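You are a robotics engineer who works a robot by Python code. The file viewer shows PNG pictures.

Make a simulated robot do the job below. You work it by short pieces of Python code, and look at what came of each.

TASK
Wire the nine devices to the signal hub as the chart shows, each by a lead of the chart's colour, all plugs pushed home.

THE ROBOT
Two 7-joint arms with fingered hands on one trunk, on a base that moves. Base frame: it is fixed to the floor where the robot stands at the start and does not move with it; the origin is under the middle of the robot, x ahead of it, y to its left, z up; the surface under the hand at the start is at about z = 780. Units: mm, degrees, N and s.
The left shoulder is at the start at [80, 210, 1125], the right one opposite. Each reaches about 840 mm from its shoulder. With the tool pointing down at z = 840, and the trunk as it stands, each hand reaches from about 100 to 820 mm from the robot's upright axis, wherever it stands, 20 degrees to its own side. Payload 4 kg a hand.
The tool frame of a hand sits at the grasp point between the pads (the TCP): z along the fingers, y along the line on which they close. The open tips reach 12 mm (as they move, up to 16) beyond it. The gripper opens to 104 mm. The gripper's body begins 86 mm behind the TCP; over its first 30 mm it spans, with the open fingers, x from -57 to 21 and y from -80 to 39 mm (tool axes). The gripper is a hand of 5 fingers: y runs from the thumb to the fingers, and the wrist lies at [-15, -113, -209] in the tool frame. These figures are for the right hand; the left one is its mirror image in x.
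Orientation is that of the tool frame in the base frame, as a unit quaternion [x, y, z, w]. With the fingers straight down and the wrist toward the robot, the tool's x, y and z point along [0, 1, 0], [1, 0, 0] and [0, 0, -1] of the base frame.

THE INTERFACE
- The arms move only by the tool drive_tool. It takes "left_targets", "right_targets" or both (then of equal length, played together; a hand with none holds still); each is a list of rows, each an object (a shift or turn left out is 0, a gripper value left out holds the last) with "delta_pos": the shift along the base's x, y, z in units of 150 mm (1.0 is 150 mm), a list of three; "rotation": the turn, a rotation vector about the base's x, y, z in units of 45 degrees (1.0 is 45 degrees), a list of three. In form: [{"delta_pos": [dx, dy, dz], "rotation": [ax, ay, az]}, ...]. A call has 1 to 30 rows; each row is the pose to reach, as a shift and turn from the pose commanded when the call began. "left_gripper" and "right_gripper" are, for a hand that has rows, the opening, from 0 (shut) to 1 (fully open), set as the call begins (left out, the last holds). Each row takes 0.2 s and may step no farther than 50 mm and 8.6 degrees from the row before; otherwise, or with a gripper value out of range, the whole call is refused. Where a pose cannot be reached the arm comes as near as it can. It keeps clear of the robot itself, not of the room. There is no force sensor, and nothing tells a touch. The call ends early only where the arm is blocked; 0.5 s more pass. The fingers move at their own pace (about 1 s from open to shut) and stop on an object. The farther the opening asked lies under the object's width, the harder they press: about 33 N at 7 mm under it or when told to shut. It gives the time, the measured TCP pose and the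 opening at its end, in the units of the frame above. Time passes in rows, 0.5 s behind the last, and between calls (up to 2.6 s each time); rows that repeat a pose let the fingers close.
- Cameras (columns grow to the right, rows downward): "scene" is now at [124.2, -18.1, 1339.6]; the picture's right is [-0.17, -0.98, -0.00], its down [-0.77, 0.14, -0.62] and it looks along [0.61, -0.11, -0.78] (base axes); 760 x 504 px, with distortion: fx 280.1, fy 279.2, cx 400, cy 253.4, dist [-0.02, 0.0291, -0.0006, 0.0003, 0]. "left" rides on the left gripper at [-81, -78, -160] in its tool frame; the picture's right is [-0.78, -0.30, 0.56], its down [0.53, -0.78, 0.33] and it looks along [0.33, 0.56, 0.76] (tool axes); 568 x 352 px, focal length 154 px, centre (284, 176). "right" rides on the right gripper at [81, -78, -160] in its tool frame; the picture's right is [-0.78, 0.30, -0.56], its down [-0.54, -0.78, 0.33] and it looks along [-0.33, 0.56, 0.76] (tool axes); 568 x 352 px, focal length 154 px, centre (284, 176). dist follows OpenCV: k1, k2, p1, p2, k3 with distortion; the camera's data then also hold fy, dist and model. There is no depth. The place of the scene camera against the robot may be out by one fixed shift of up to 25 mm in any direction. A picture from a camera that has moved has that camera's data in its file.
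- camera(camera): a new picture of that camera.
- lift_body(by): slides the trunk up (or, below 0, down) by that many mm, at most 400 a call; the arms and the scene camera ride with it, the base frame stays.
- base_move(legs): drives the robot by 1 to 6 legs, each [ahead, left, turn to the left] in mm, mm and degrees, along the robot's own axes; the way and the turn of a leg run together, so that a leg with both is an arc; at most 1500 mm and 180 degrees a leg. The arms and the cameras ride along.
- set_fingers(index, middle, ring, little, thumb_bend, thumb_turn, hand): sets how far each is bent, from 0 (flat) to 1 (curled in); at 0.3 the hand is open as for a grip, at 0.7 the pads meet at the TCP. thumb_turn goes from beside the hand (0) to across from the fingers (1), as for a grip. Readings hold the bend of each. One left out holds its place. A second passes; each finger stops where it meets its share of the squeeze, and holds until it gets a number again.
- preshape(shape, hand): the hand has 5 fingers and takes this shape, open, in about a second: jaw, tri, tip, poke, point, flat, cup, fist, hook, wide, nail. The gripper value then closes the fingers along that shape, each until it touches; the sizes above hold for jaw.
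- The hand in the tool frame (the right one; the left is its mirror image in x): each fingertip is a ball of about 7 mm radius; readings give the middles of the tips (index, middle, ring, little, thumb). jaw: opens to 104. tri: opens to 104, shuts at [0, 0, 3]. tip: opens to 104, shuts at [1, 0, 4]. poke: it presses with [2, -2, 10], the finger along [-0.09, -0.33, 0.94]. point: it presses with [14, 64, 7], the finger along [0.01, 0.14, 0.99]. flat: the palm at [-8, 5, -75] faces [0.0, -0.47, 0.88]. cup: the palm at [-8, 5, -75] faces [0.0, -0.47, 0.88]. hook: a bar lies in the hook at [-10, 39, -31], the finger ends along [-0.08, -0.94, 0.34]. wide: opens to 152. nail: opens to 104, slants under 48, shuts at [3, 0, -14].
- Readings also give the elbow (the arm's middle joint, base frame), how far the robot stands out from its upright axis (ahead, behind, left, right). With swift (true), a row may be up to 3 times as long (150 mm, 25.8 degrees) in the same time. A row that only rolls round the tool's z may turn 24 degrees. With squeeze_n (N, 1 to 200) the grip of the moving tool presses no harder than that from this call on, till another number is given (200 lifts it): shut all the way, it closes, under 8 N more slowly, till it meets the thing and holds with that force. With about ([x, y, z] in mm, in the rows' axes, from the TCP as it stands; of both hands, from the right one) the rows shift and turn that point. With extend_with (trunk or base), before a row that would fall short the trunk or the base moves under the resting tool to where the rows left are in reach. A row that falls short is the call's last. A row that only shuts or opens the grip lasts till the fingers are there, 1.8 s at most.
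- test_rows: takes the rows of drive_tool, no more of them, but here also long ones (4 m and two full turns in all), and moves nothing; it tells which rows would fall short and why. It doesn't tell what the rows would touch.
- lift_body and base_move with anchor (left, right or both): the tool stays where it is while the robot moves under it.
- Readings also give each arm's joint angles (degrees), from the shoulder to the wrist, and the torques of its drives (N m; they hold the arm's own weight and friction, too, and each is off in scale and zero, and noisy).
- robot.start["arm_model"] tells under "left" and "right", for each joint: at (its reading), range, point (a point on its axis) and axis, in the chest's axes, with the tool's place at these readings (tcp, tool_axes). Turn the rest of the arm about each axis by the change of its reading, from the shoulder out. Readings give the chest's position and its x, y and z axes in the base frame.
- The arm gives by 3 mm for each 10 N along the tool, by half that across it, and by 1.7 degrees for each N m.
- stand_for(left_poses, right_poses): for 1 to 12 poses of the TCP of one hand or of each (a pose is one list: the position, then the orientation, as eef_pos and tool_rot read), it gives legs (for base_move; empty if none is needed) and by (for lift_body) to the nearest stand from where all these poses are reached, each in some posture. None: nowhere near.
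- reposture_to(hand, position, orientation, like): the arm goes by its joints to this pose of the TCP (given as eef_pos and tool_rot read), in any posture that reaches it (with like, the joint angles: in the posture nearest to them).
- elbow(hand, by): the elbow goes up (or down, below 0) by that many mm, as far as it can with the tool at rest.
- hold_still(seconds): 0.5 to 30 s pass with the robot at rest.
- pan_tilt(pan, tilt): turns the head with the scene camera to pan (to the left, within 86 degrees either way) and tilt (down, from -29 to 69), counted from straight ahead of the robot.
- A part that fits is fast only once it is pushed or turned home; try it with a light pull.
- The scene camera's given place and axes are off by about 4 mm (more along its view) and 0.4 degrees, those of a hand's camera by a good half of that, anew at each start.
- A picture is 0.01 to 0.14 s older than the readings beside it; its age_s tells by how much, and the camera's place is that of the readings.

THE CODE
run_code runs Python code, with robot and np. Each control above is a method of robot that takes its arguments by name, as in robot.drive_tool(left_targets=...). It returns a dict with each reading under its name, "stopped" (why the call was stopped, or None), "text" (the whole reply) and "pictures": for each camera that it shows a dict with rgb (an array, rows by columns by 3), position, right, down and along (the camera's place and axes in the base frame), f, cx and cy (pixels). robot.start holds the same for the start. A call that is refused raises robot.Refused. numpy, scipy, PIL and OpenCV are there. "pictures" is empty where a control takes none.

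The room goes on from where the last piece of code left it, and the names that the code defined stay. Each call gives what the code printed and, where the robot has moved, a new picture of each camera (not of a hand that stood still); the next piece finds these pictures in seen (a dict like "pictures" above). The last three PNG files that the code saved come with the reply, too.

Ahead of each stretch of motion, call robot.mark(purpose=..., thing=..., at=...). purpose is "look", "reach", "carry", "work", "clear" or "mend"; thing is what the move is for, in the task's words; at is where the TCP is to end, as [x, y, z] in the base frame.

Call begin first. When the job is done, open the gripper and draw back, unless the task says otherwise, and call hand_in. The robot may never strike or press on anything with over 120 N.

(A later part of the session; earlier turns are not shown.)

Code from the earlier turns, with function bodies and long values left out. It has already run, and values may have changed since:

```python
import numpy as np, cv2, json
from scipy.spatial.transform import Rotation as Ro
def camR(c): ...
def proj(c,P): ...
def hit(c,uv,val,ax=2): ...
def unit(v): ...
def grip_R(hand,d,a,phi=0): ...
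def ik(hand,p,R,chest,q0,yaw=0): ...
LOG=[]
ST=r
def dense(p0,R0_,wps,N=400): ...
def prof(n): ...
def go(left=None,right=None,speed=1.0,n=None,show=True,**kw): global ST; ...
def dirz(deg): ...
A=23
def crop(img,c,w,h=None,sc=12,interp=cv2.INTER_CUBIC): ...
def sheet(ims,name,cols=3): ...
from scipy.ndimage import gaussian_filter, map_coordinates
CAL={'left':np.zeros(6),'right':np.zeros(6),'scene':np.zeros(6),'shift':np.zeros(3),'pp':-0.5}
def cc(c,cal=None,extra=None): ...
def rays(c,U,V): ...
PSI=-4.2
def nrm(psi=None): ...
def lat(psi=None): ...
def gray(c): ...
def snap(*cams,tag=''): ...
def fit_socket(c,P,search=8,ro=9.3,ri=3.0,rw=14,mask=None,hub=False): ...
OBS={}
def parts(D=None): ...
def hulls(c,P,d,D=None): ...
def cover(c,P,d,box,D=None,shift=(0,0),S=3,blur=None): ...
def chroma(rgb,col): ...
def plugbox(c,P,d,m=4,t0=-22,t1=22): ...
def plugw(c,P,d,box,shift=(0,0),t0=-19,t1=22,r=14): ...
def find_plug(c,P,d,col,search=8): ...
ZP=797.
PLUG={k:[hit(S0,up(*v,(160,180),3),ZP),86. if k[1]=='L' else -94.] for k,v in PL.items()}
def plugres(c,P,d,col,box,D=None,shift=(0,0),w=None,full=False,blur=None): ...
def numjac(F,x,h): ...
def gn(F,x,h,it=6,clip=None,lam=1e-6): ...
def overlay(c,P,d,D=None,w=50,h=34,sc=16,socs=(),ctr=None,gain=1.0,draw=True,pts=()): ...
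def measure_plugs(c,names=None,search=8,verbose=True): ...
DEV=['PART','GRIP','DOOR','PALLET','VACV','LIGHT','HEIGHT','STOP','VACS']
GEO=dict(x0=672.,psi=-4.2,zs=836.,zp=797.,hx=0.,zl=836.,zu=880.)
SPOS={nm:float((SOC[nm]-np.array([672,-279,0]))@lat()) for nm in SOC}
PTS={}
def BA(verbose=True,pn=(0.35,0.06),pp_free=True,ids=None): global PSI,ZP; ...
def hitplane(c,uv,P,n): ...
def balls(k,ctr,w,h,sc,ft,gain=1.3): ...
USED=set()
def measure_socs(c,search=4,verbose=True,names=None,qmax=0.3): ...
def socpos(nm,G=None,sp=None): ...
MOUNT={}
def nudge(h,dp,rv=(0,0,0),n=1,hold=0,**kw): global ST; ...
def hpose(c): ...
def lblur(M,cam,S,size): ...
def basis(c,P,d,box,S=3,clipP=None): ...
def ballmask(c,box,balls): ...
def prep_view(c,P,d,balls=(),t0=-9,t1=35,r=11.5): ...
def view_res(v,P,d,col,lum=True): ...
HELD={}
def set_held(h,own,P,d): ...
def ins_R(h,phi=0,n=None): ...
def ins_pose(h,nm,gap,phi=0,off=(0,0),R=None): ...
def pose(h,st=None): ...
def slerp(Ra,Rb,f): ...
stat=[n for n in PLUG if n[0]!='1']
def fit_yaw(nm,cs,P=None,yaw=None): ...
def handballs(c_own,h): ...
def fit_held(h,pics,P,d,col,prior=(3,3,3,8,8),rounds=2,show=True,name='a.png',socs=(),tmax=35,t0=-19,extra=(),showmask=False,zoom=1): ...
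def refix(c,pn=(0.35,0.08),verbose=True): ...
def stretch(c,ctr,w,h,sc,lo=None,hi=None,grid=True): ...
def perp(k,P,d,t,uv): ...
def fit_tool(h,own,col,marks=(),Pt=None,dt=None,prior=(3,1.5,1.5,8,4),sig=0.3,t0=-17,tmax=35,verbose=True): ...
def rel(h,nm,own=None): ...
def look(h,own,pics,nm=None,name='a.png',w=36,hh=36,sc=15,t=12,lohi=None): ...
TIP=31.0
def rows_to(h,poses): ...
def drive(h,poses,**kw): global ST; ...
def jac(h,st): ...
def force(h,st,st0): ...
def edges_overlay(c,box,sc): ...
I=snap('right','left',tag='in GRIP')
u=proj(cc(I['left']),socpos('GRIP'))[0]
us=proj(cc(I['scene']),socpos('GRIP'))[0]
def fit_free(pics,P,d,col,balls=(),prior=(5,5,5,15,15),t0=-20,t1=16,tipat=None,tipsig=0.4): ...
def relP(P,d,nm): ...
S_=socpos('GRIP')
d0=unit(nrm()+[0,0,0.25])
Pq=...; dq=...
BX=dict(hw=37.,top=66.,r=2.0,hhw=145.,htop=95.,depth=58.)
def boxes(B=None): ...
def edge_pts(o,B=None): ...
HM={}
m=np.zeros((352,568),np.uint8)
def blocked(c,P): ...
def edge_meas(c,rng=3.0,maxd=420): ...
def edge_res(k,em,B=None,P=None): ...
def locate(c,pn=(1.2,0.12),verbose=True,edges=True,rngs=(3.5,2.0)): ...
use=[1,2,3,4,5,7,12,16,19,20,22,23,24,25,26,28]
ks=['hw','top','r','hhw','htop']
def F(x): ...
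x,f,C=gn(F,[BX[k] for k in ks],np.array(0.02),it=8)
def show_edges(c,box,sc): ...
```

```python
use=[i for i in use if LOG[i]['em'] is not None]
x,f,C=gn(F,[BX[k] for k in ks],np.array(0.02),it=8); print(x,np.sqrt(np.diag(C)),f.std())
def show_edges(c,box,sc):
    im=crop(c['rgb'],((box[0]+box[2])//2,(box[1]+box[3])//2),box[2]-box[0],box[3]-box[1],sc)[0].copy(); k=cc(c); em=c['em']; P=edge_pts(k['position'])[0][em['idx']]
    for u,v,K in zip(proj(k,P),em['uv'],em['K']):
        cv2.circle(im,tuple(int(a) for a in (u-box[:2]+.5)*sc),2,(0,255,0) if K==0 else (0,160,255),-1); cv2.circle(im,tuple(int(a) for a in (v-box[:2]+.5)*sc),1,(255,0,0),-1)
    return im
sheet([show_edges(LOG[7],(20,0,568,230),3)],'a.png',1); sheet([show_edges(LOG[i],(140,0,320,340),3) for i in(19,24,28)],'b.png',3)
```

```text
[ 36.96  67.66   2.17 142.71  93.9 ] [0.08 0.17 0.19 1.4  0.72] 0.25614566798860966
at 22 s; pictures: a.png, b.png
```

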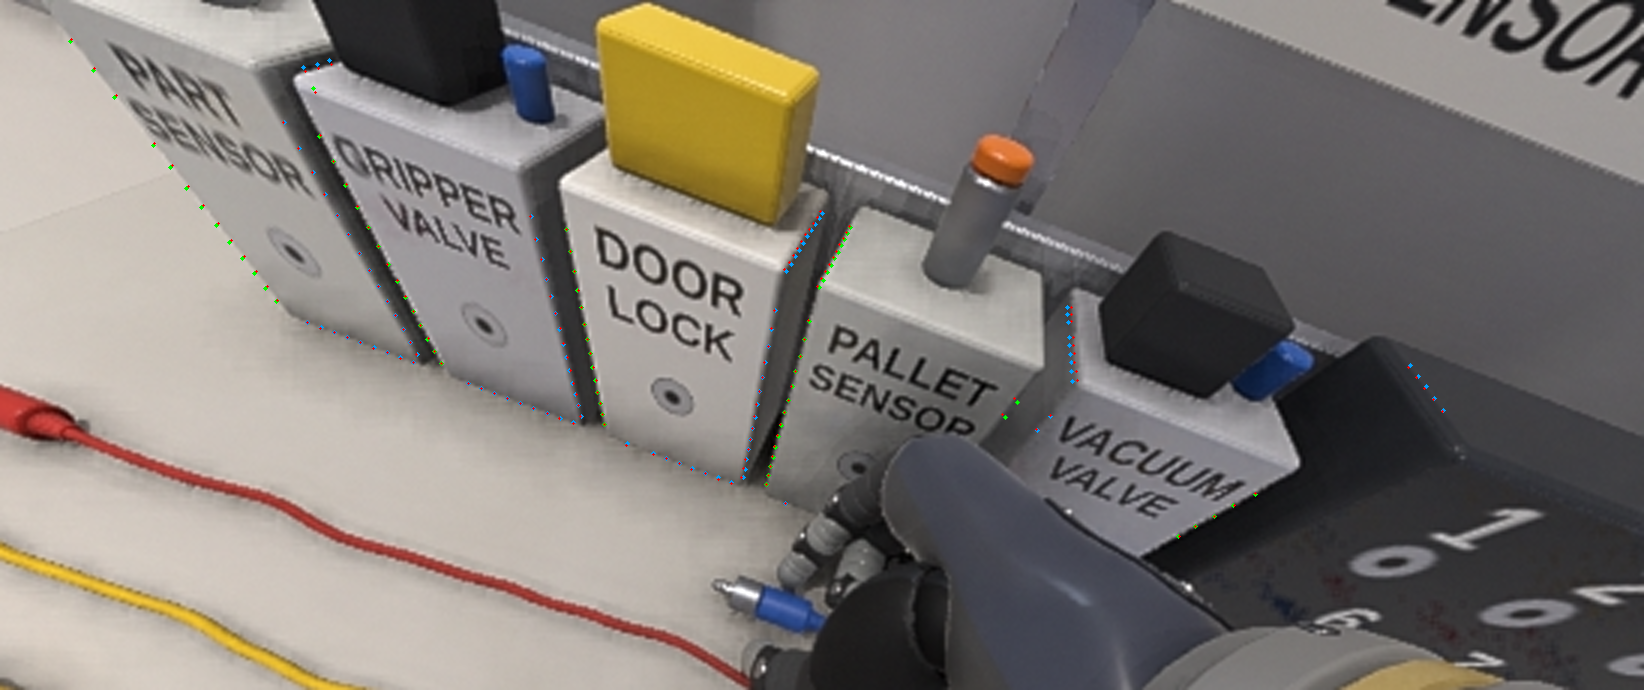

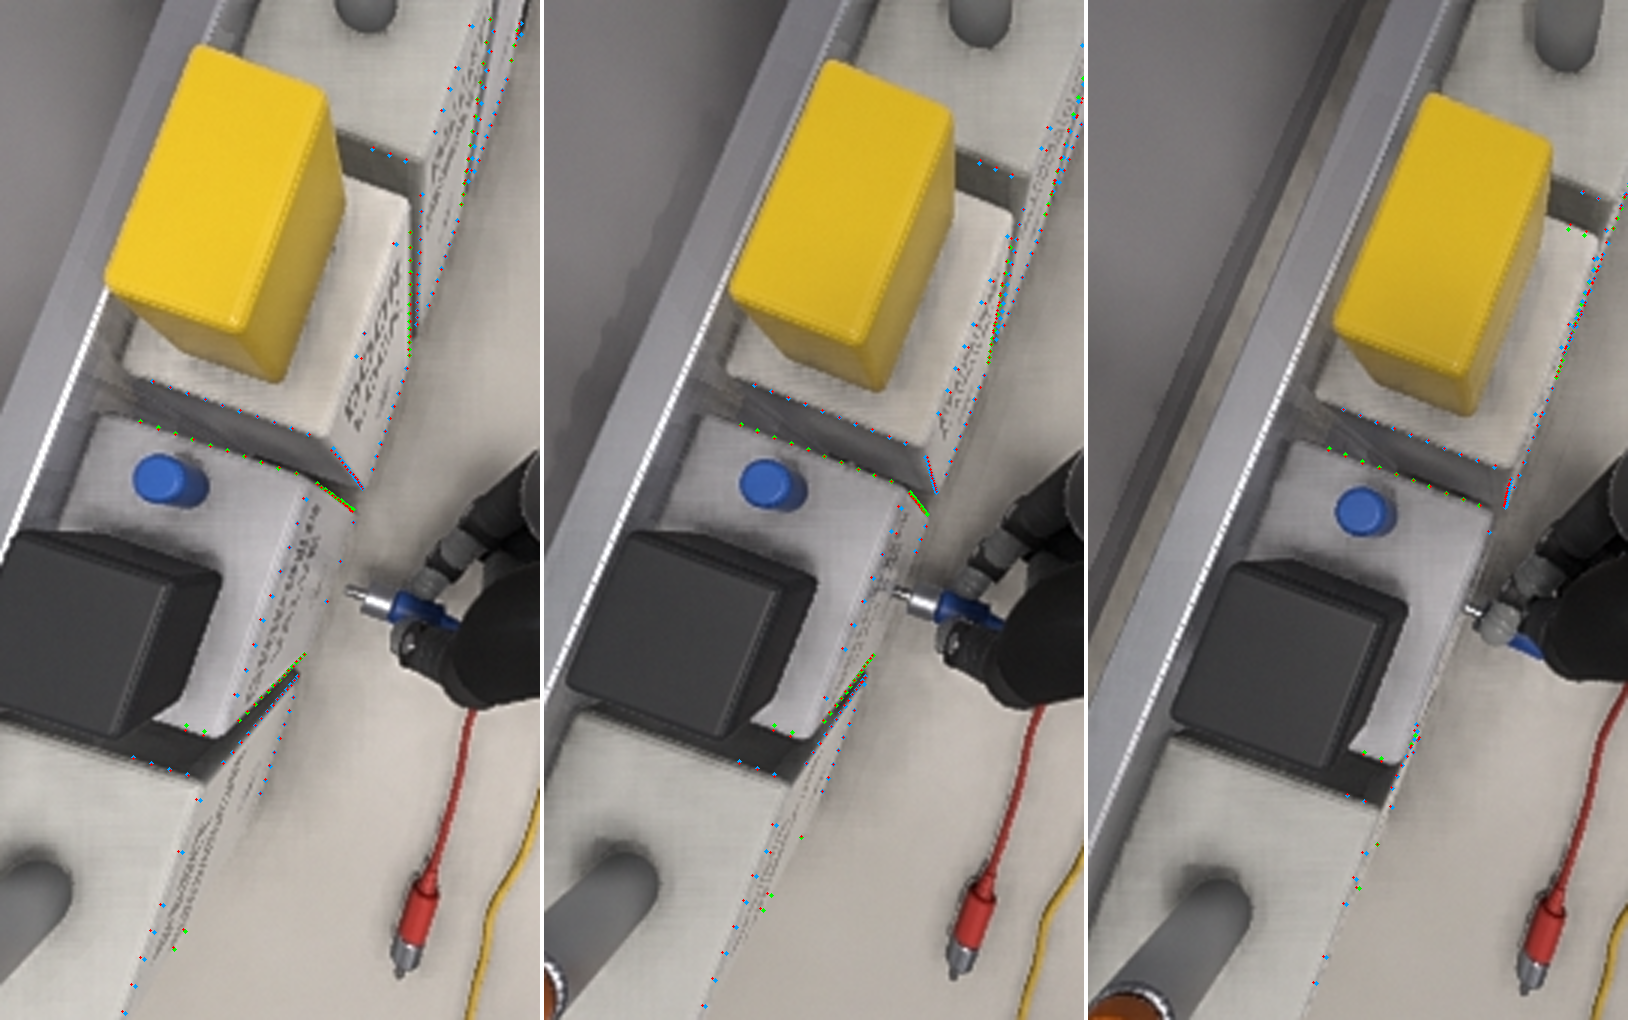

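```python
BX.update(zip(ks,x))
def hpose(c,fixed=True):
    m,Rm=MOUNT[c['cam']]; R=camR(c).T@Rm; p=np.array(c['position'])-R@m
    if fixed and c.get('fix') is not None:
        a=cc(c,None,np.zeros(6)); b=cc(c); dR=camR(b).T@camR(a); p=b['position']+dR@(p-a['position']); R=dR@R
    return p,R
def panelT(G): 
    return np.array([G['x0'],-279.,G['zs']])+lat(G['psi'])*G['sc'],np.array([nrm(G['psi']),lat(G['psi']),[0,0,1.]])
from scipy.optimize._numdiff import approx_derivative, group_columns
def BA(ids,verbose=1,pn=(0.8,0.08)):
    global PSI,ZP
    obs=[(k,v) for k,v in OBS.items() if k[0] in ids]; pid=sorted(ids); names=sorted({k[1] for k,_ in obs})
    sn=[n for n in names if n in SPOS]; pl=[n for n in names if n in PLUG]; gk=list(GEO); O_,Rp=panelT(GEO); EQ={}
    for i in pid:
        em=LOG[i].get('em')
        if em is not None and len(em['idx']): EQ[i]=(edge_pts(cc(LOG[i])['position'])[0][em['idx']]-O_)@Rp.T
    x0=np.r_[CAL['left'],CAL['right'],CAL['scene'],CAL['shift'],CAL['pp'],[GEO[k] for k in gk],np.ravel([PLUG[n][0][:2] for n in pl]),np.ravel([LOG[i].get('fix',np.zeros(6)) for i in pid])]
    o1=22;o2=o1+len(gk);o5=o2+2*len(pl); byp={i:[(k[1],v) for k,v in obs if k[0]==i] for i in pid}; G0=dict(GEO)
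    def un(x):
        cal=dict(left=x[:6],right=x[6:12],scene=x[12:18],shift=x[18:21],pp=x[21]); G=dict(zip(gk,x[o1:o2]))
        X={n:socpos(n,G) for n in sn}; X.update({n:np.r_[x[o2+2*j:o2+2*j+2],G['zp']] for j,n in enumerate(pl)}); return cal,G,X,x[o5:].reshape(-1,6)
    def rp(i,cal,G,X,ex):
        k=cc(LOG[i],cal,ex); o=[np.zeros(0)]
        if byp[i]:
            r=(proj(k,[X[n] for n,_ in byp[i]])-np.array([v[0] for _,v in byp[i]]))/np.array([v[1] for _,v in byp[i]])[:,None]; m=np.linalg.norm(r,axis=1)[:,None]; o.append((r/(1+(m/2)**2)**0.3).ravel())
        if i in EQ:
            O_,Rp=panelT(G); em=LOG[i]['em']; r=((proj(k,O_+EQ[i]@Rp)-em['uv'])*em['N']).sum(1)/em['sig']; o.append(r/(1+r**2)**0.35*0.6)
        return np.concatenate(o)
    def F(x):
        cal,G,X,ex=un(x); o=[rp(i,cal,G,X,ex[j]) for j,i in enumerate(pid)]
        o+=[x[:6]/[1.5,1.5,2,.17,.17,.17],x[6:12]/[1.5,1.5,2,.17,.17,.17],x[12:18]/[3,3,5,.3,.3,.3],x[18:21]/12,[(x[21]+0.5)/0.1],(ex/np.repeat(pn,3)).ravel(),[(G[k]-G0[k])/30 for k in gk]]
        return np.concatenate(o)
    Sp=np.zeros((len(F(x0)),len(x0)),np.int8); r0=0
    for j,i in enumerate(pid):
        n_=2*len(byp[i])+(len(EQ[i]) if i in EQ else 0); Sp[r0:r0+n_,:o2]=1; Sp[r0:r0+n_,o5+6*j:o5+6*j+6]=1
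        for q,(n,_) in enumerate(byp[i]):
            if n in pl: a=o2+2*pl.index(n); Sp[r0+2*q:r0+2*q+2,a:a+2]=1
        r0+=n_
    for j in range(22): Sp[r0+j,j]=1
    for j in range(6*len(pid)): Sp[r0+22+j,o5+j]=1
    for j in range(len(gk)): Sp[r0+22+6*len(pid)+j,o1+j]=1
    from scipy.sparse import csr_matrix
    Sp=csr_matrix(Sp); grp=group_columns(Sp); x=x0.copy()
    for it in range(8):
        J=approx_derivative(F,x,method='2-point',abs_step=1e-4,sparsity=(Sp,grp)); f=F(x); H=(J.T@J).toarray()+1e-7*np.eye(len(x)); st=-np.linalg.solve(H,J.T@f); x=x+st
        if abs(st).max()<0.01: break
    sd=np.sqrt(np.diag(np.linalg.inv(H))); cal,G,X,ex=un(x)
    CAL.update(cal); GEO.update(G); PSI=G['psi']; ZP=G['zp']
    for n in PLUG: PLUG[n][0][2]=ZP
    for n in pl: PLUG[n][0]=X[n].copy()
    for j,i in enumerate(pid): LOG[i]['fix']=ex[j].copy()
    if verbose:
        for k,a in (('left',0),('right',6),('scene',12)): print(k,x[a:a+6],'+-',sd[a:a+6])
        print('shift',x[18:21],'pp',x[21].round(2)); print({k:(round(float(G[k]),2),round(float(sd[o1+j]),2)) for j,k in enumerate(gk)}); print('fix sd',ex.std(0))
BAI=[0,1,2,3,4,5,6,7,12,16,18,19,20,21,22,24,26,27,28,29]
for i in(26,28): measure_plugs(LOG[i],['2L','8R','9R'],4,verbose=False)
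measure_socs(LOG[27],names=['PART'],verbose=False); measure_plugs(LOG[27],['2L','4L','6L'],3,verbose=False)
for rep in range(2):
    for i in BAI: locate(LOG[i],verbose=False,rngs=(2.5,))
    BA(BAI,verbose=rep)
    use=[i for i in BAI if LOG[i]['em'] is not None]; x,f,C=gn(F,[BX[k] for k in ks],np.array(0.02),it=4); BX.update(zip(ks,x)); print(x)
for i in(19,22,24,26,28):
    p,R=hpose(LOG[i]); print(i,LOG[i]['fix'],end=' '); rel('right','GRIP',LOG[i])
```

```text
[ 37.01  68.07   2.14 139.92  92.57]
left [-0.02 -1.54  3.81  0.13 -0.09  0.14] +- [0.66 0.76 1.01 0.08 0.08 0.08]
right [ 1.51  0.44  1.77  0.26  0.23 -0.02] +- [0.52 0.44 0.89 0.05 0.05 0.08]
scene [-0.98 -1.61  6.21  0.51  0.22  0.03] +- [1.92 2.5  3.2  0.07 0.07 0.07]
shift [11.15 -0.22 -5.69] pp -0.51
{'x0': (679.1, 0.42), 'psi': (-3.88, 0.08), 'zs': (826.4, 0.93), 'zp': (789.46, 0.94), 'hx': (-0.08, 0.12), 'zl': (821.28, 0.94), 'zu': (876.2, 0.93), 'sc': (-363.07, 0.39), 'gap': (192.18, 0.12), 'dp': (84.88, 0.04), 'hp': (49.95, 0.06)}
fix sd [0.36 0.44 0.38 0.02 0.02 0.03]
[ 37.01  68.2    2.1  135.45  90.76]
19 [ 0.09 -0.1  -0.46 -0.01 -0.02 -0.06] GRIP tip along,left,up [-11.1   -3.18   0.55] yaw -2.3 pitch 0.2
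22 [ 1.02 -0.45 -0.24  0.03 -0.01 -0.04] GRIP tip along,left,up [-4.95 -1.03 -1.77] yaw -0.4 pitch -2.5
24 [-0.15  1.    0.9   0.05  0.05 -0.04] GRIP tip along,left,up [ 1.51 -0.56  1.54] yaw 0.1 pitch 0.2
26 [-0.09  0.41  0.    0.    0.01  0.07] GRIP tip along,left,up [ 6.64 -1.94  1.57] yaw -0.0 pitch -0.1
28 [ 0.07 -0.07 -0.13  0.03 -0.02  0.03] GRIP tip along,left,up [15.8  -2.41  1.27] yaw 0.1 pitch 0.4
at 22 s; pictures: none, as the robot has not moved
```

```python
Pq,dq=fit_free([LOG[29],LOG[30]],Pq,dq,'b',tipat=socpos('GRIP')); relP(Pq,dq,'GRIP')
HELD['right']=(np.array([2.9,-0.7,-0.6]),unit([0.92,-0.03,0.39]))
Rg=ins_R('right',30,n=dq); pg=Pq-Rg@HELD['right'][0]
p0,Ra=hpose(LOG[28]); upv=-(Rg@np.array([-0.39,0,0.92]))
robot.mark(purpose='mend',thing='blue plug half in the GRIPPER VALVE socket',at=pg.tolist())
print(p0,pg,upv)
def pose(h,st=None):
    if st is None:
        for c in LOG[::-1][:8]:
            if c['cam']==h and c['st']['t']==ST['t']: return hpose(c)
    st=st or ST
    return np.array(st[h+'_eef_pos'],float),Ro.from_quat(st[h+'_tool_rot']).as_matrix()
r=drive('right',[(p0+upv*5-nrm()*1,Ra),(p0+upv*11-nrm()*6,slerp(Ra,Rg,.5)),(pg+upv*22,Rg)])
I=snap('right','left','scene',tag='mend GRIP')
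def auto(c,plugs=True,verbose=True):
    measure_socs(c,verbose=False)
    if plugs: measure_plugs(c,stat,4,verbose=False)
    locate(c,verbose=verbose)
USED.add('GRIP')
for c in I.values(): auto(c)
Pq,dq=fit_free([I['left'],I['scene']],Pq,dq,'b',tipat=socpos('GRIP')); relP(Pq,dq,'GRIP')
sheet([overlay(cc(I[c]),Pq,dq,w=w,h=w,sc=sc,gain=1.3,socs=[socpos('GRIP')]) for c,w,sc in(('left',44,12),('scene',28,19),('right',44,12))],'a.png',3)
```

```text
GRIP tip along,left,up [ 2.53 -0.13  0.59] body [-28.18   2.05  -3.09] yaw -4.0 pitch 6.8
[ 665.69 -199.22  829.52] [ 654.62 -190.88  821.26] [-0.17 -0.48  0.86]
right t 23.8 None w 0.1 tq [-0.32, 13.45, 1.15, 5.02, -0.22, 0.39, 0.0] tips [6.7, -22.8, -11.0] [-4.4, 17.0, -8.5]
locate 31 right pts 3 edges 225 fix [-0.05 -0.7  -0.4  -0.03 -0.07 -0.03] sd [0.26 0.29 0.29] rms 0.25
locate 32 left pts 4 edges 119 fix [ 0.07 -0.38  0.1  -0.    0.02  0.04] sd [0.48 0.57 0.39] rms 0.27
locate 33 scene pts 28 edges 394 fix [ 0.23  0.15 -0.07 -0.01  0.01 -0.01] sd [0.52 0.64 0.27] rms 0.27
GRIP tip along,left,up [2.14 0.19 0.43] body [-28.58   2.09  -3.26] yaw -3.5 pitch 6.8
at 24 s; pictures: scene, right, a.png
```

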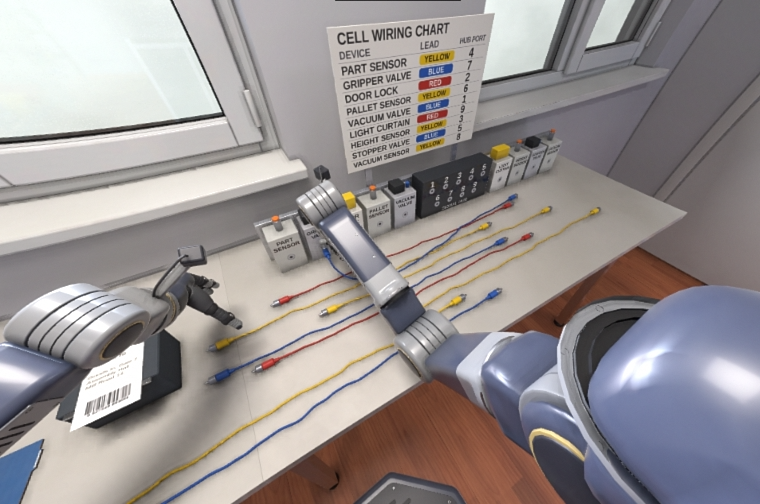

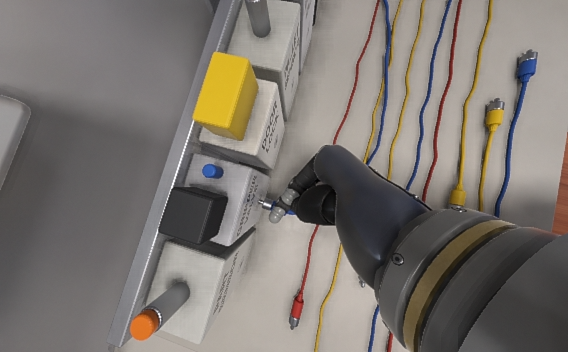

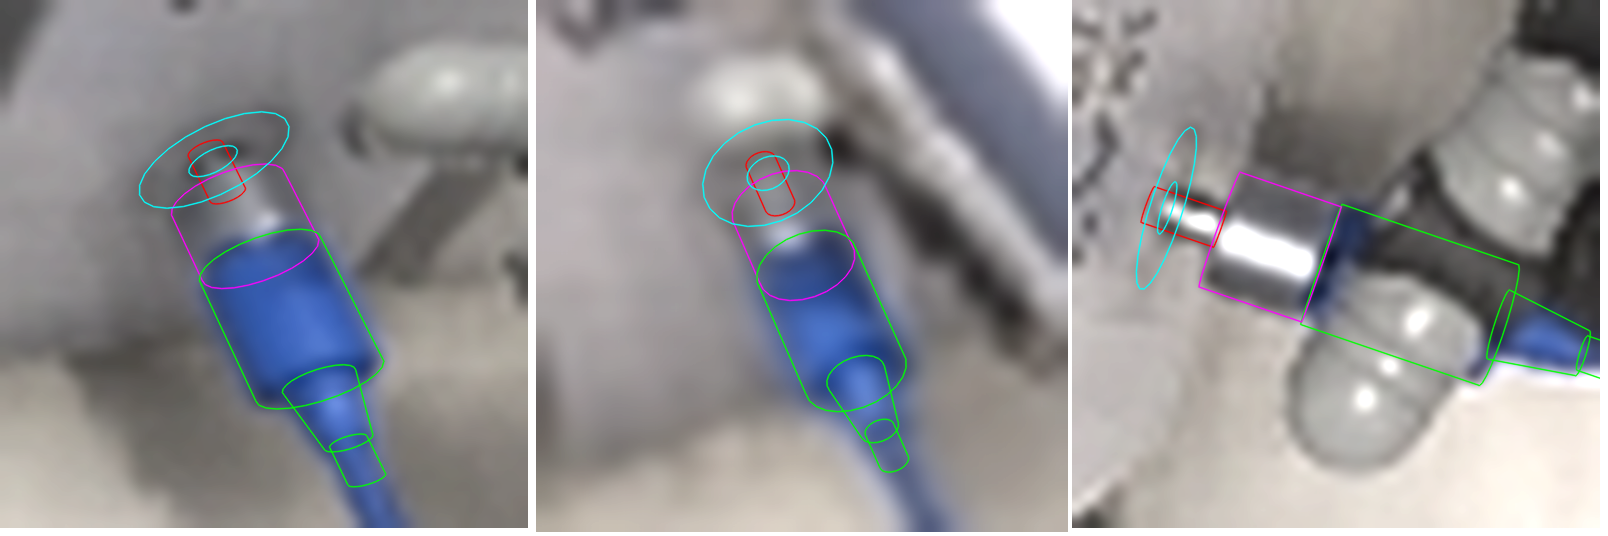

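```python
Rg=ins_R('right',30,n=dq); pg=Pq-Rg@HELD['right'][0]; p0,Ra=pose('right')
r=drive('right',[(p0,Ra),(p0,Ra),(p0+(pg-p0)*.15,Rg),(p0+(pg-p0)*.5,Rg),(p0+(pg-p0)*.85,Rg),(pg,Rg)],right_gripper=0.23)
I=snap('right','left',tag='mend GRIP')
for c in I.values(): auto(c)
p,R=pose('right'); print(R.T@(Pq-p),R.T@dq); FREE=r
sheet([overlay(cc(I[c]),Pq,dq,w=w,h=w,sc=sc,gain=1.3,socs=[socpos('GRIP')]) for c,w,sc in(('left',50,11),('right',50,11))],'a.png',2)
```

```text
right t 26.0 None w 24.8 tq [-0.56, 12.83, 0.39, 4.76, -0.33, 0.5, 0.01] tips [-0.6, 18.2, 3.2] [0.2, -18.9, 3.1]
locate 34 right pts 2 edges 207 fix [ 0.59 -0.56 -0.39  0.02 -0.    0.02] sd [0.25 0.27 0.31] rms 0.24
locate 35 left pts 4 edges 114 fix [ 0.19 -0.35  0.06  0.    0.02  0.05] sd [0.48 0.58 0.39] rms 0.27
[ 3.42 -0.66 -0.03] [ 0.92 -0.03  0.39]
at 26 s; pictures: scene, right, a.png
```

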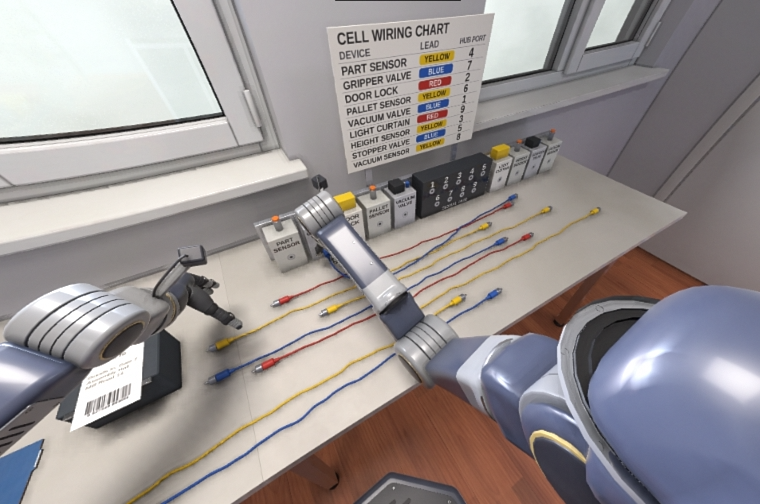

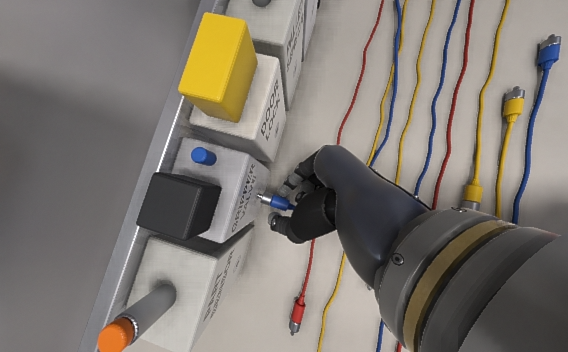

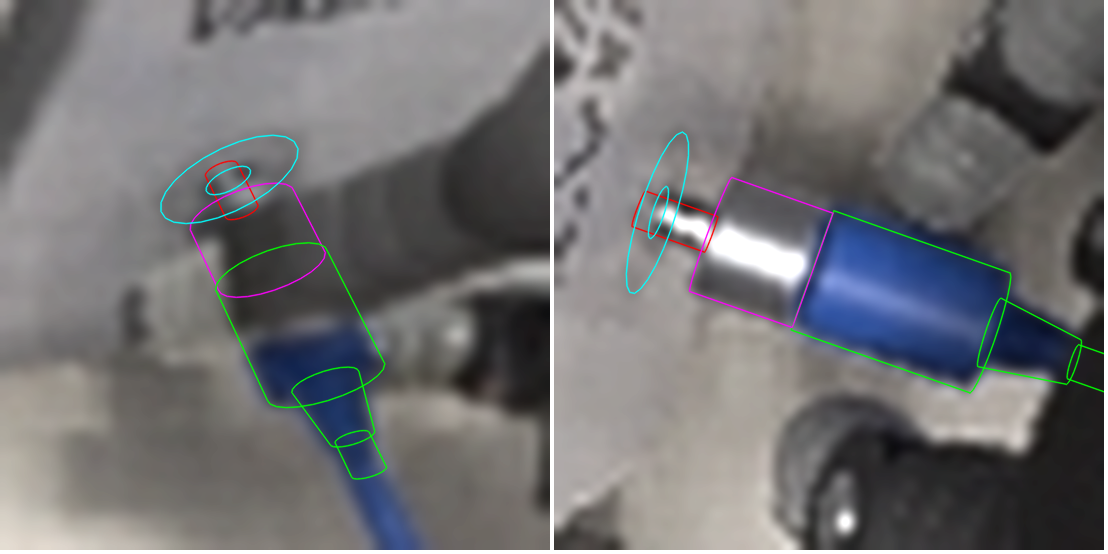

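```python
HELD['right']=(R.T@(Pq-p),R.T@dq); CMD={'right':(p,R)}
def drive(h,poses,cmd=None,**kw):
    """poses are absolute; cmd is the pose that the arm aims at now (its true pose when it is free)"""
    global ST
    p0,R0_=cmd or pose(h); rows=[{'delta_pos':((p-p0)/150).tolist(),'rotation':(np.degrees(Ro.from_matrix(R@R0_.T).as_rotvec())/45).tolist()} for p,R in poses]
    r=robot.drive_tool(**{h+'_targets':rows},**kw); ST=r; CMD[h]=poses[-1]
    print(h,'t',r['t'],r['stopped'],'w',r[h+'_width'],'tips',r[h+'_fingertips'][0],r[h+'_fingertips'][4],'F',force(h,r,FREE)[0]); return r
r=drive('right',[CMD['right']],cmd=CMD['right'],right_gripper=0.0,squeeze_n=22)
robot.mark(purpose='work',thing='blue plug into the GRIPPER VALVE socket',at=ins_pose('right','GRIP',-8.5,30)[0].tolist())
pa,Ra=CMD['right']; pb,Rb=ins_pose('right','GRIP',-3,30)
r=drive('right',[((pa+pb)/2,slerp(Ra,Rb,.5)),(pb,Rb)]+[ins_pose('right','GRIP',g,30) for g in(-6,-9,-12)],cmd=CMD['right'])
I=snap('right','left',tag='push GRIP')
for c in I.values(): auto(c,verbose=False)
rel('right','GRIP'); H0=HELD['right']; HELD['right']=fit_tool('right',I['right'],'b',tmax=20); rel('right','GRIP')
look('right',I['right'],[I['right'],I['left']],'GRIP',w=44,hh=36,sc=13,t=8); HELD['right']=H0
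```

```text
right t 27.5 None w 9.0 tips [2.2, 9.9, 4.0] [0.2, -10.6, 2.3] F [-0.57  0.87  2.03]
right t 28.9 None w 8.2 tips [1.2, 10.2, 4.1] [-2.8, -11.3, 0.3] F [11.47  1.68  3.38]
GRIP tip along,left,up [ 6.21 -1.8  -1.73] yaw 0.2 pitch -0.7
dx [-1.48  1.72  0.95 -1.79  0.47] P [1.74 1.11 0.29] d [91.53 -6.42 39.76] tip [30.11 -0.88 12.62] marks []
GRIP tip along,left,up [ 4.7  -1.86 -3.14] yaw 2.0 pitch -0.2
at 29 s; pictures: scene, right, a.png
```

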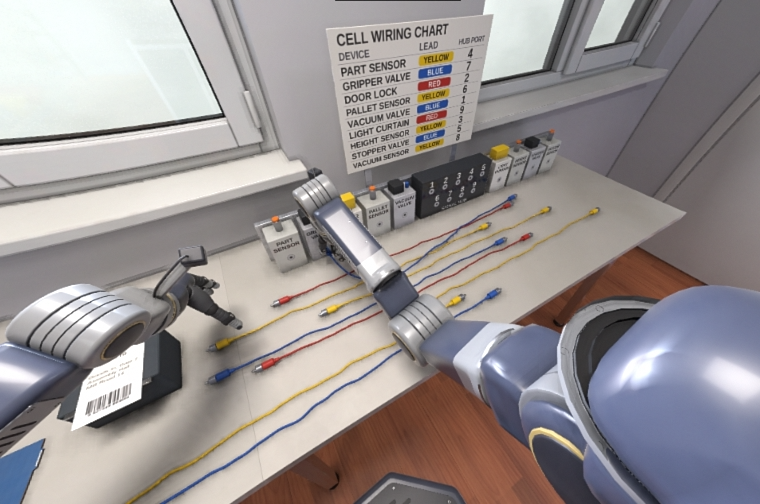

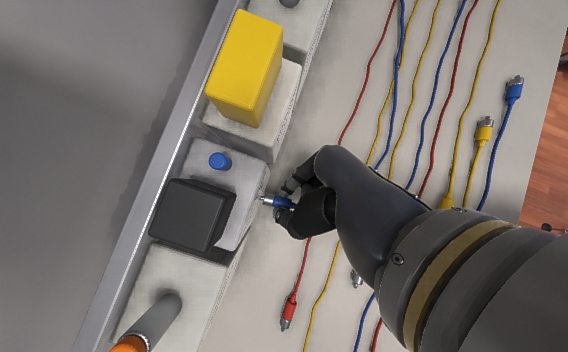

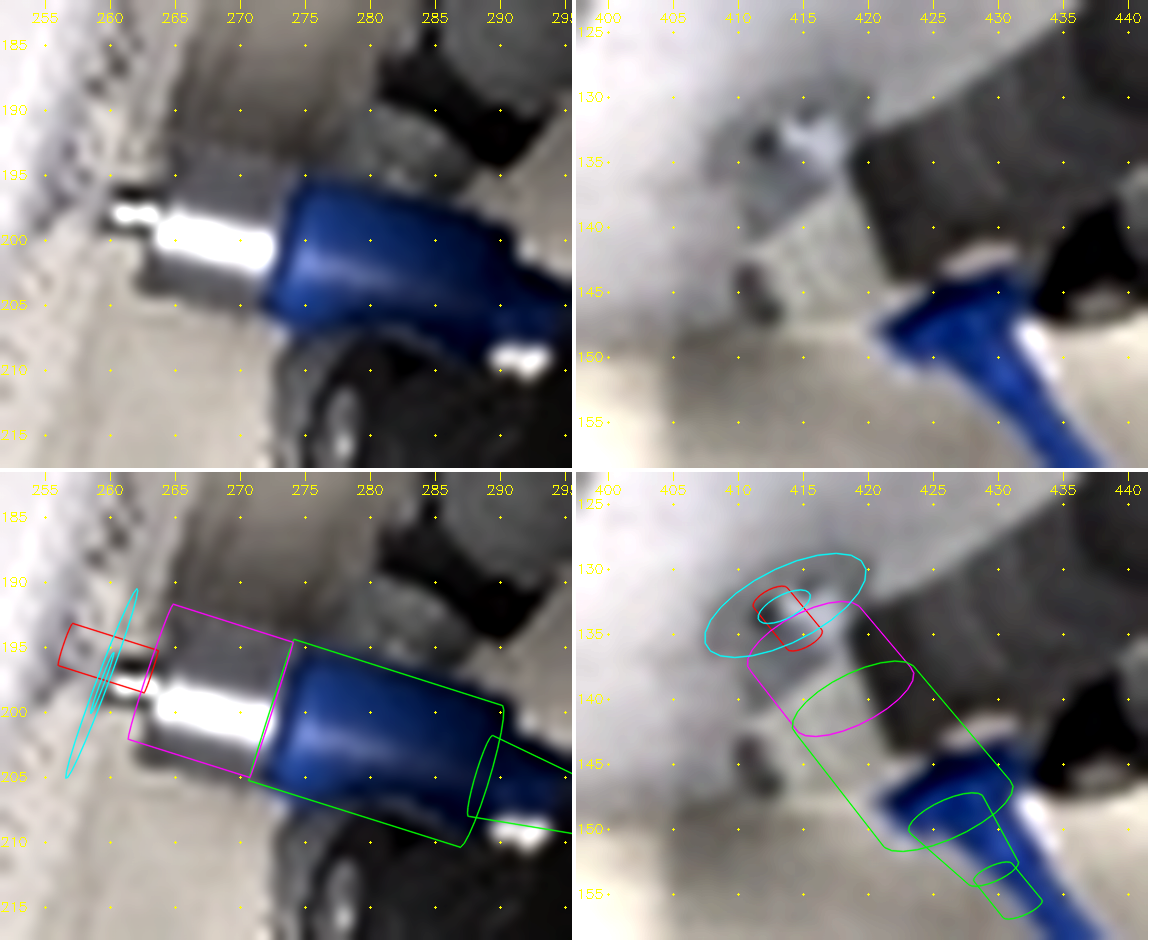

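```python
r=drive('right',[ins_pose('right','GRIP',g,30,off=(o,0)) for g,o in((-12.5,1.5),(-13,3),(-15,3.5),(-17,4))],cmd=CMD['right'])
I=snap('right','left',tag='push GRIP')
for c in I.values(): auto(c,verbose=False)
rel('right','GRIP'); HELD['right']=fit_tool('right',I['right'],'b',tmax=20,prior=(6,3,1,15,2)); rel('right','GRIP')
look('right',I['right'],[I['right'],I['left']],'GRIP',w=44,hh=36,sc=13,t=8); HELD['right']=H0
```

```text
right t 29.9 None w 8.1 tips [0.6, 11.2, 3.6] [-1.4, -11.4, 1.4] F [14.18  4.07  5.04]
GRIP tip along,left,up [10.58  1.79 -1.14] yaw 0.0 pitch -0.9
dx [-1.57  1.52  0.47  3.51  0.21] P [ 1.84  0.91 -0.19] d [91.86  2.82 39.41] tip [30.32  1.79 12.03] marks []
GRIP tip along,left,up [ 8.92 -0.89 -3.32] yaw -2.9 pitch -2.9
at 30 s; pictures: scene, right, a.png
```

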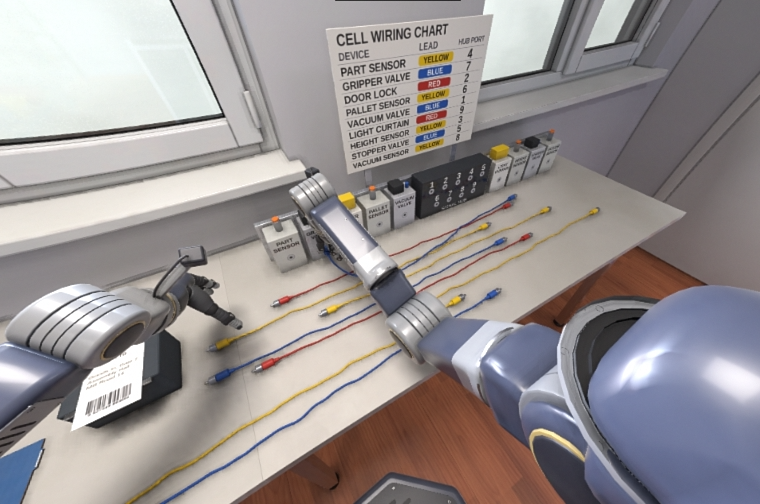

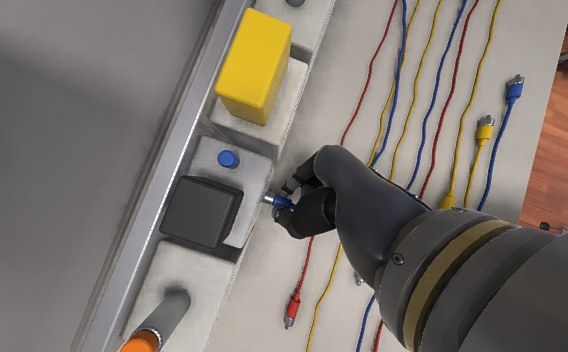

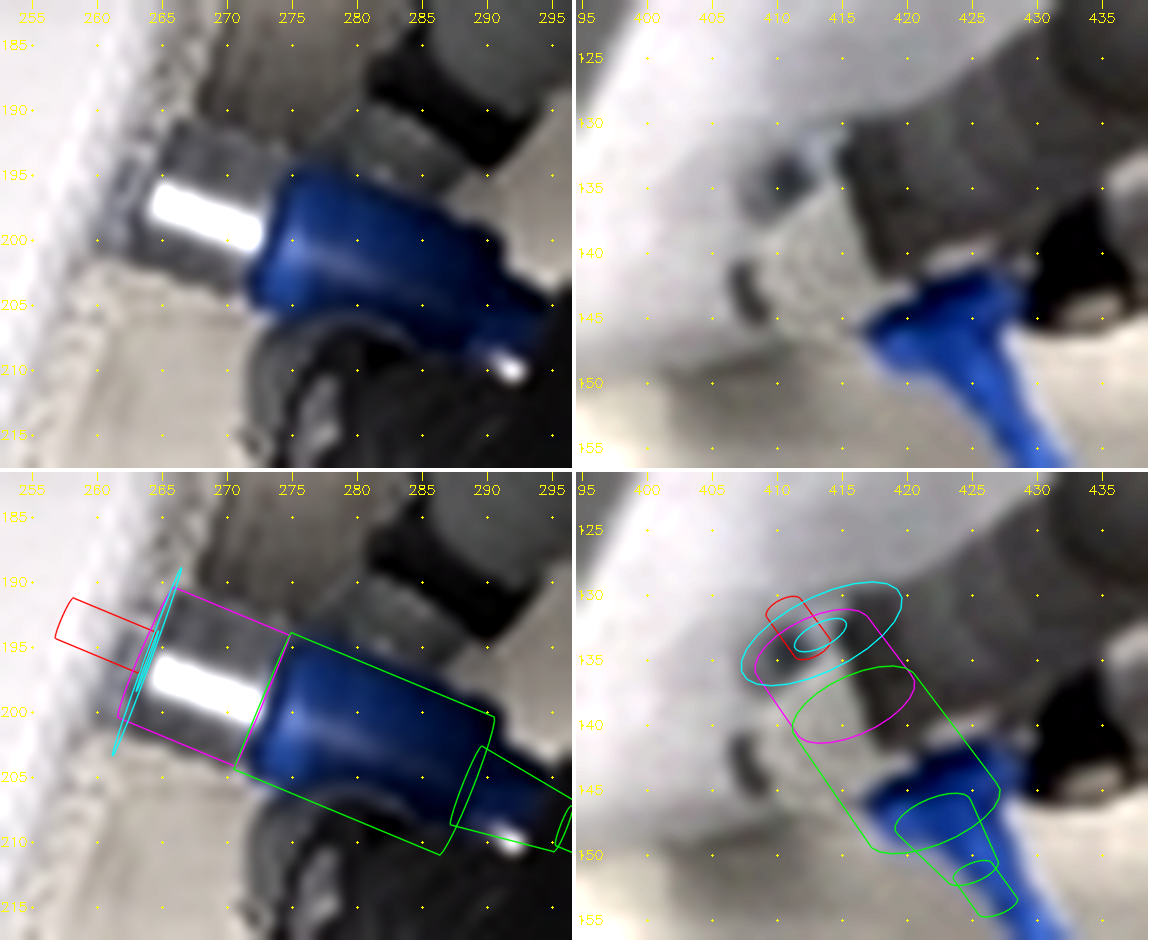

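```python
r=drive('right',[ins_pose('right','GRIP',g,30,off=(o,0.3)) for g,o in((-13,3),(-9,2.2),(-6,2))],cmd=CMD['right'])
I=snap('right','left',tag='pull GRIP')
for c in I.values(): auto(c,verbose=False)
rel('right','GRIP'); HELD['right']=fit_tool('right',I['right'],'b',tmax=20,prior=(6,3,1,15,2)); rel('right','GRIP')
look('right',I['right'],[I['right'],I['left']],'GRIP',w=44,hh=36,sc=13,t=8); HELD['right']=H0
```

```text
right t 30.8 None w 8.1 tips [1.7, 11.4, 4.0] [1.2, -11.5, 2.0] F [-3.96  2.09  5.62]
GRIP tip along,left,up [7.22 2.58 0.44] yaw 0.1 pitch -0.0
dx [ 1.54  1.85  0.36  4.68 -0.2 ] P [4.76 1.14 0.92] d [92.07  4.86 38.71] tip [33.3   2.65 12.92] marks []
GRIP tip along,left,up [ 8.67 -1.1  -1.95] yaw -4.0 pitch -2.2
at 31 s; pictures: scene, right, a.png
```

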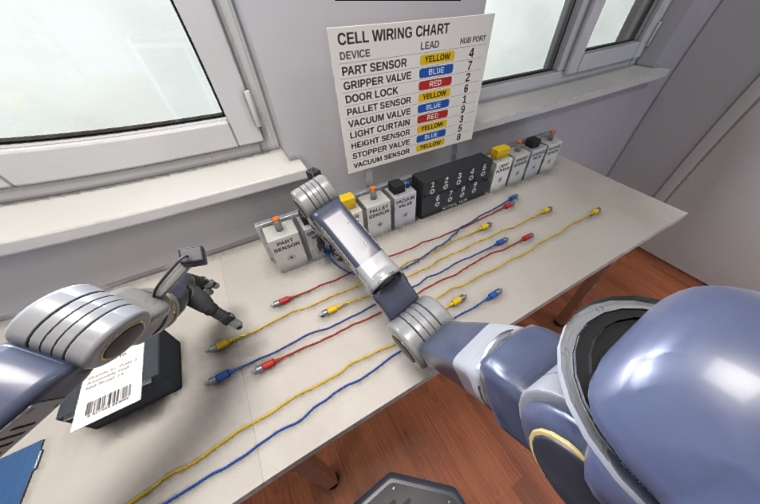

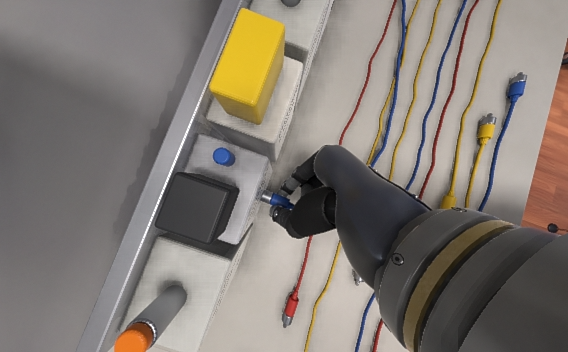

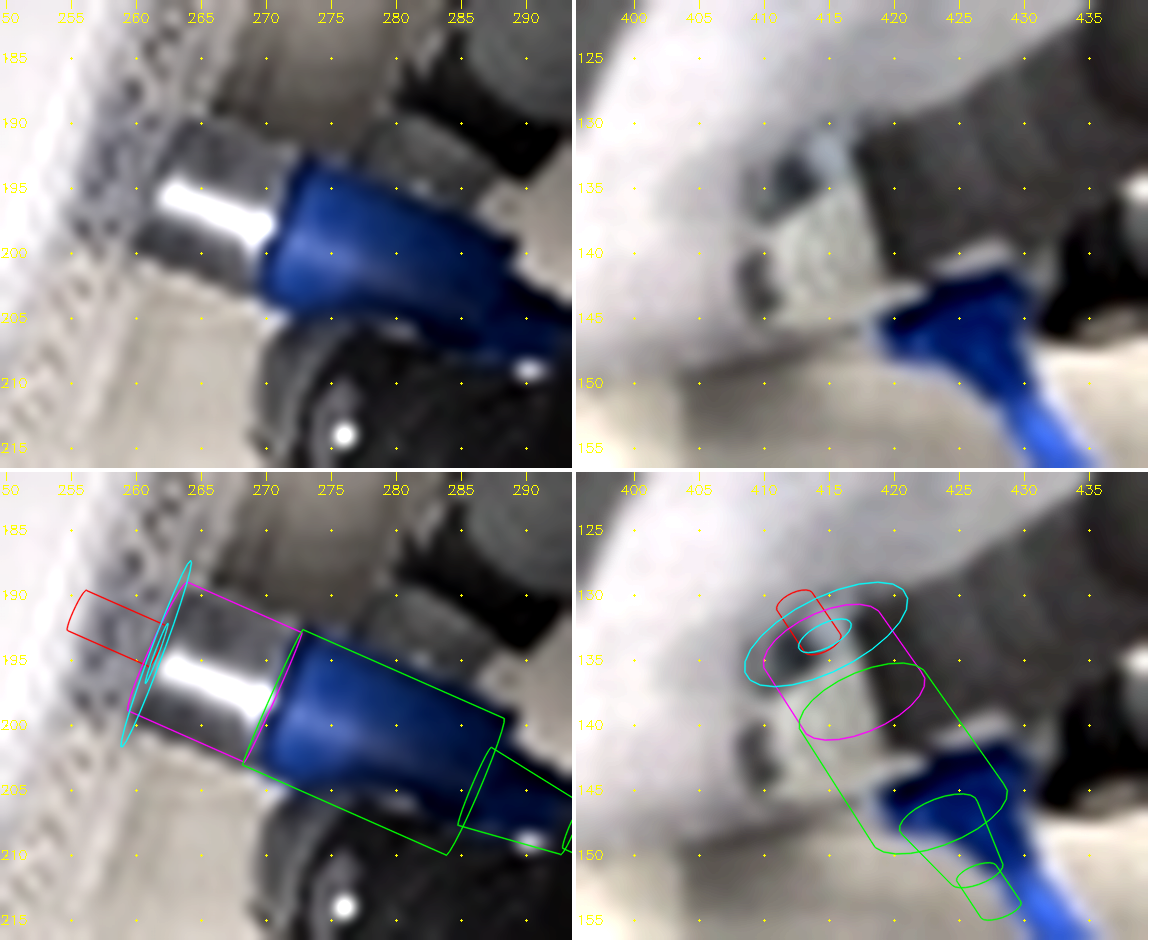

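```python
I.update(snap('scene',tag='pull GRIP')); auto(I['scene'])
k=cc(LOG[16])
for nm,uv in {'cab bottom1':(404,138),'cab bottom2':(492,148),'wall floor':(520,150),'wall floor2':(560,180)}.items(): print(nm,hit(k,uv,0))
k=cc(LOG[3])
for nm,uv in {'wall floor a':(695,282),'wall floor b':(755,305),'leg':(558,322),'leg2':(333,482)}.items(): print(nm,hit(k,uv,0))
k=cc(LOG[6]); print('table corner',hit(k,(686,213),782),hit(k,(562,155),782))
k=cc(I['scene']); P=hit(k,(513,198),ZP); print(P)
f=find_plug(k,P,dirz(-90),'b',3); P=hit(k,f['uv'],ZP); P,y_,q=fit_yaw('1R',[I['scene'],LOG[16]],P,-90.); print(P,y_,q); PLUG['1R']=[P,y_]
for k_ in [k_ for k_ in OBS if k_[1]=='1R']: OBS.pop(k_)
def topview(cs,xr=(200,720),yr=(-1200,450),sc=1.0,z=None,name='a.png',lab=True):
    xs=np.arange(xr[1],xr[0],-1/sc); ys=np.arange(yr[1],yr[0],-1/sc); Y,X=np.meshgrid(ys,xs); Pw=np.c_[X.ravel(),Y.ravel(),np.full(X.size,z or ZP-3)]; ims=[]
    for c in cs:
        k=cc(c); uv=proj(k,Pw); bad=((Pw-k['position'])@camR(k)[2])<10; uv[bad]=-99
        im=cv2.remap(c['rgb'],uv[:,0].reshape(X.shape).astype(np.float32),uv[:,1].reshape(X.shape).astype(np.float32),cv2.INTER_CUBIC).copy()
        if lab:
            for y in range(int(np.ceil(yr[0]/100))*100,yr[1],100):
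                cv2.putText(im,str(y),(int((yr[1]-y)*sc)-15,im.shape[0]-5),0,0.4,(0,120,0),1)
                for x in range(int(np.ceil(xr[0]/100))*100,xr[1],100): cv2.circle(im,(int((yr[1]-y)*sc),int((xr[1]-x)*sc)),1,(0,160,0),-1)
            for x in range(int(np.ceil(xr[0]/100))*100,xr[1],100): cv2.putText(im,str(x),(2,int((xr[1]-x)*sc)+4),0,0.4,(0,120,0),1)
        ims.append(im)
    sheet(ims,name,1)
topview([I['scene']])
def reach(h,p,R,yb,q0):
    chest=np.array([yb*0.068+3,yb,1125.]); q,e,el=ik(h,p,R,chest,q0,yaw=-3.9); return q,e,el
qL=np.array([50,55,-49,65,60,-65,0.]); qI=np.array([3,50,-11,64,-3,-100,111.])
for yb in(-700,-800,-900):
    q,e,el=reach('left',P+[0,0,3],grip_R('left',dirz(y_),A),yb,[50,55,-49,65,60,-65,0]); print(yb,'pick',q.round(0),round(e,1),el.round(0))
    for nm in('P7','LIGHT','VACS'):
        q,e,el=reach('left',socpos(nm)-25*nrm(),grip_R('left',nrm(),A,30),yb,qI); print('   ',nm,q.round(0),round(e,1),el.round(0))
```

```text
locate 42 scene pts 29 edges 399 fix [ 0.25  0.08 -0.06  0.    0.02 -0.02] sd [0.51 0.63 0.25] rms 0.26
cab bottom1 [-1135.33 -1625.46     0.  ]
cab bottom2 [-3094.25 -1984.68     0.  ]
wall floor [-4026.01 -2187.38     0.  ]
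wall floor2 [-4409.67 -1622.27     0.  ]
wall floor a [   -3.49 -2110.8      0.  ]
wall floor b [ -231.09 -2166.11     0.  ]
leg [  288.81 -1206.46     0.  ]
leg2 [367.39  79.05   0.  ]
table corner [  204.62 -1221.03   782.  ] [  663.98 -1266.83   782.  ]
[ 569.3  -831.78  789.46]
[ 572.64 -832.52  789.46] -92.5026108260309 0.09194599938148516
-700 pick [ -1.  53. -54.  59.  25. -56.  59.] 0.0 [ 280. -498.  935.]
    P7 [ -4.  53. -12.  56.  -3. -92. 115.] 0.0 [ 272. -521.  928.]
    LIGHT [-29.  73. -13.  18.  -5. -81. 138.] 0.0 [ 285. -645. 1021.]
    VACS [-46.  80. -82.   3.  61. -56. 156.] 107.3 [ 254. -706. 1072.]
-800 pick [ 15.  47. -54.  70.  29. -58.  46.] 0.0 [ 245. -537.  912.]
    P7 [  7.  51. -11.  59.  -1. -91. 104.] 0.0 [ 261. -579.  922.]
    LIGHT [-17.  60. -13.  44.  -4. -90. 128.] 0.0 [ 275. -680.  958.]
    VACS [-41.  80. -60.   3.  39. -64. 150.] 55.9 [ 262. -788. 1066.]
-900 pick [ 30.  45. -55.  74.  38. -59.  32.] 0.0 [ 209. -591.  904.]
    P7 [ 17.  54.  -8.  54.   1. -88.  92.] 0.0 [ 257. -640.  931.]
    LIGHT [ -6.  54. -13.  55.  -3. -93. 117.] 0.0 [ 261. -729.  932.]
    VACS [-35.  81. -24.   3.   5. -72. 143.] 12.0 [ 267. -872. 1059.]
at 31 s; pictures: a.png
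```

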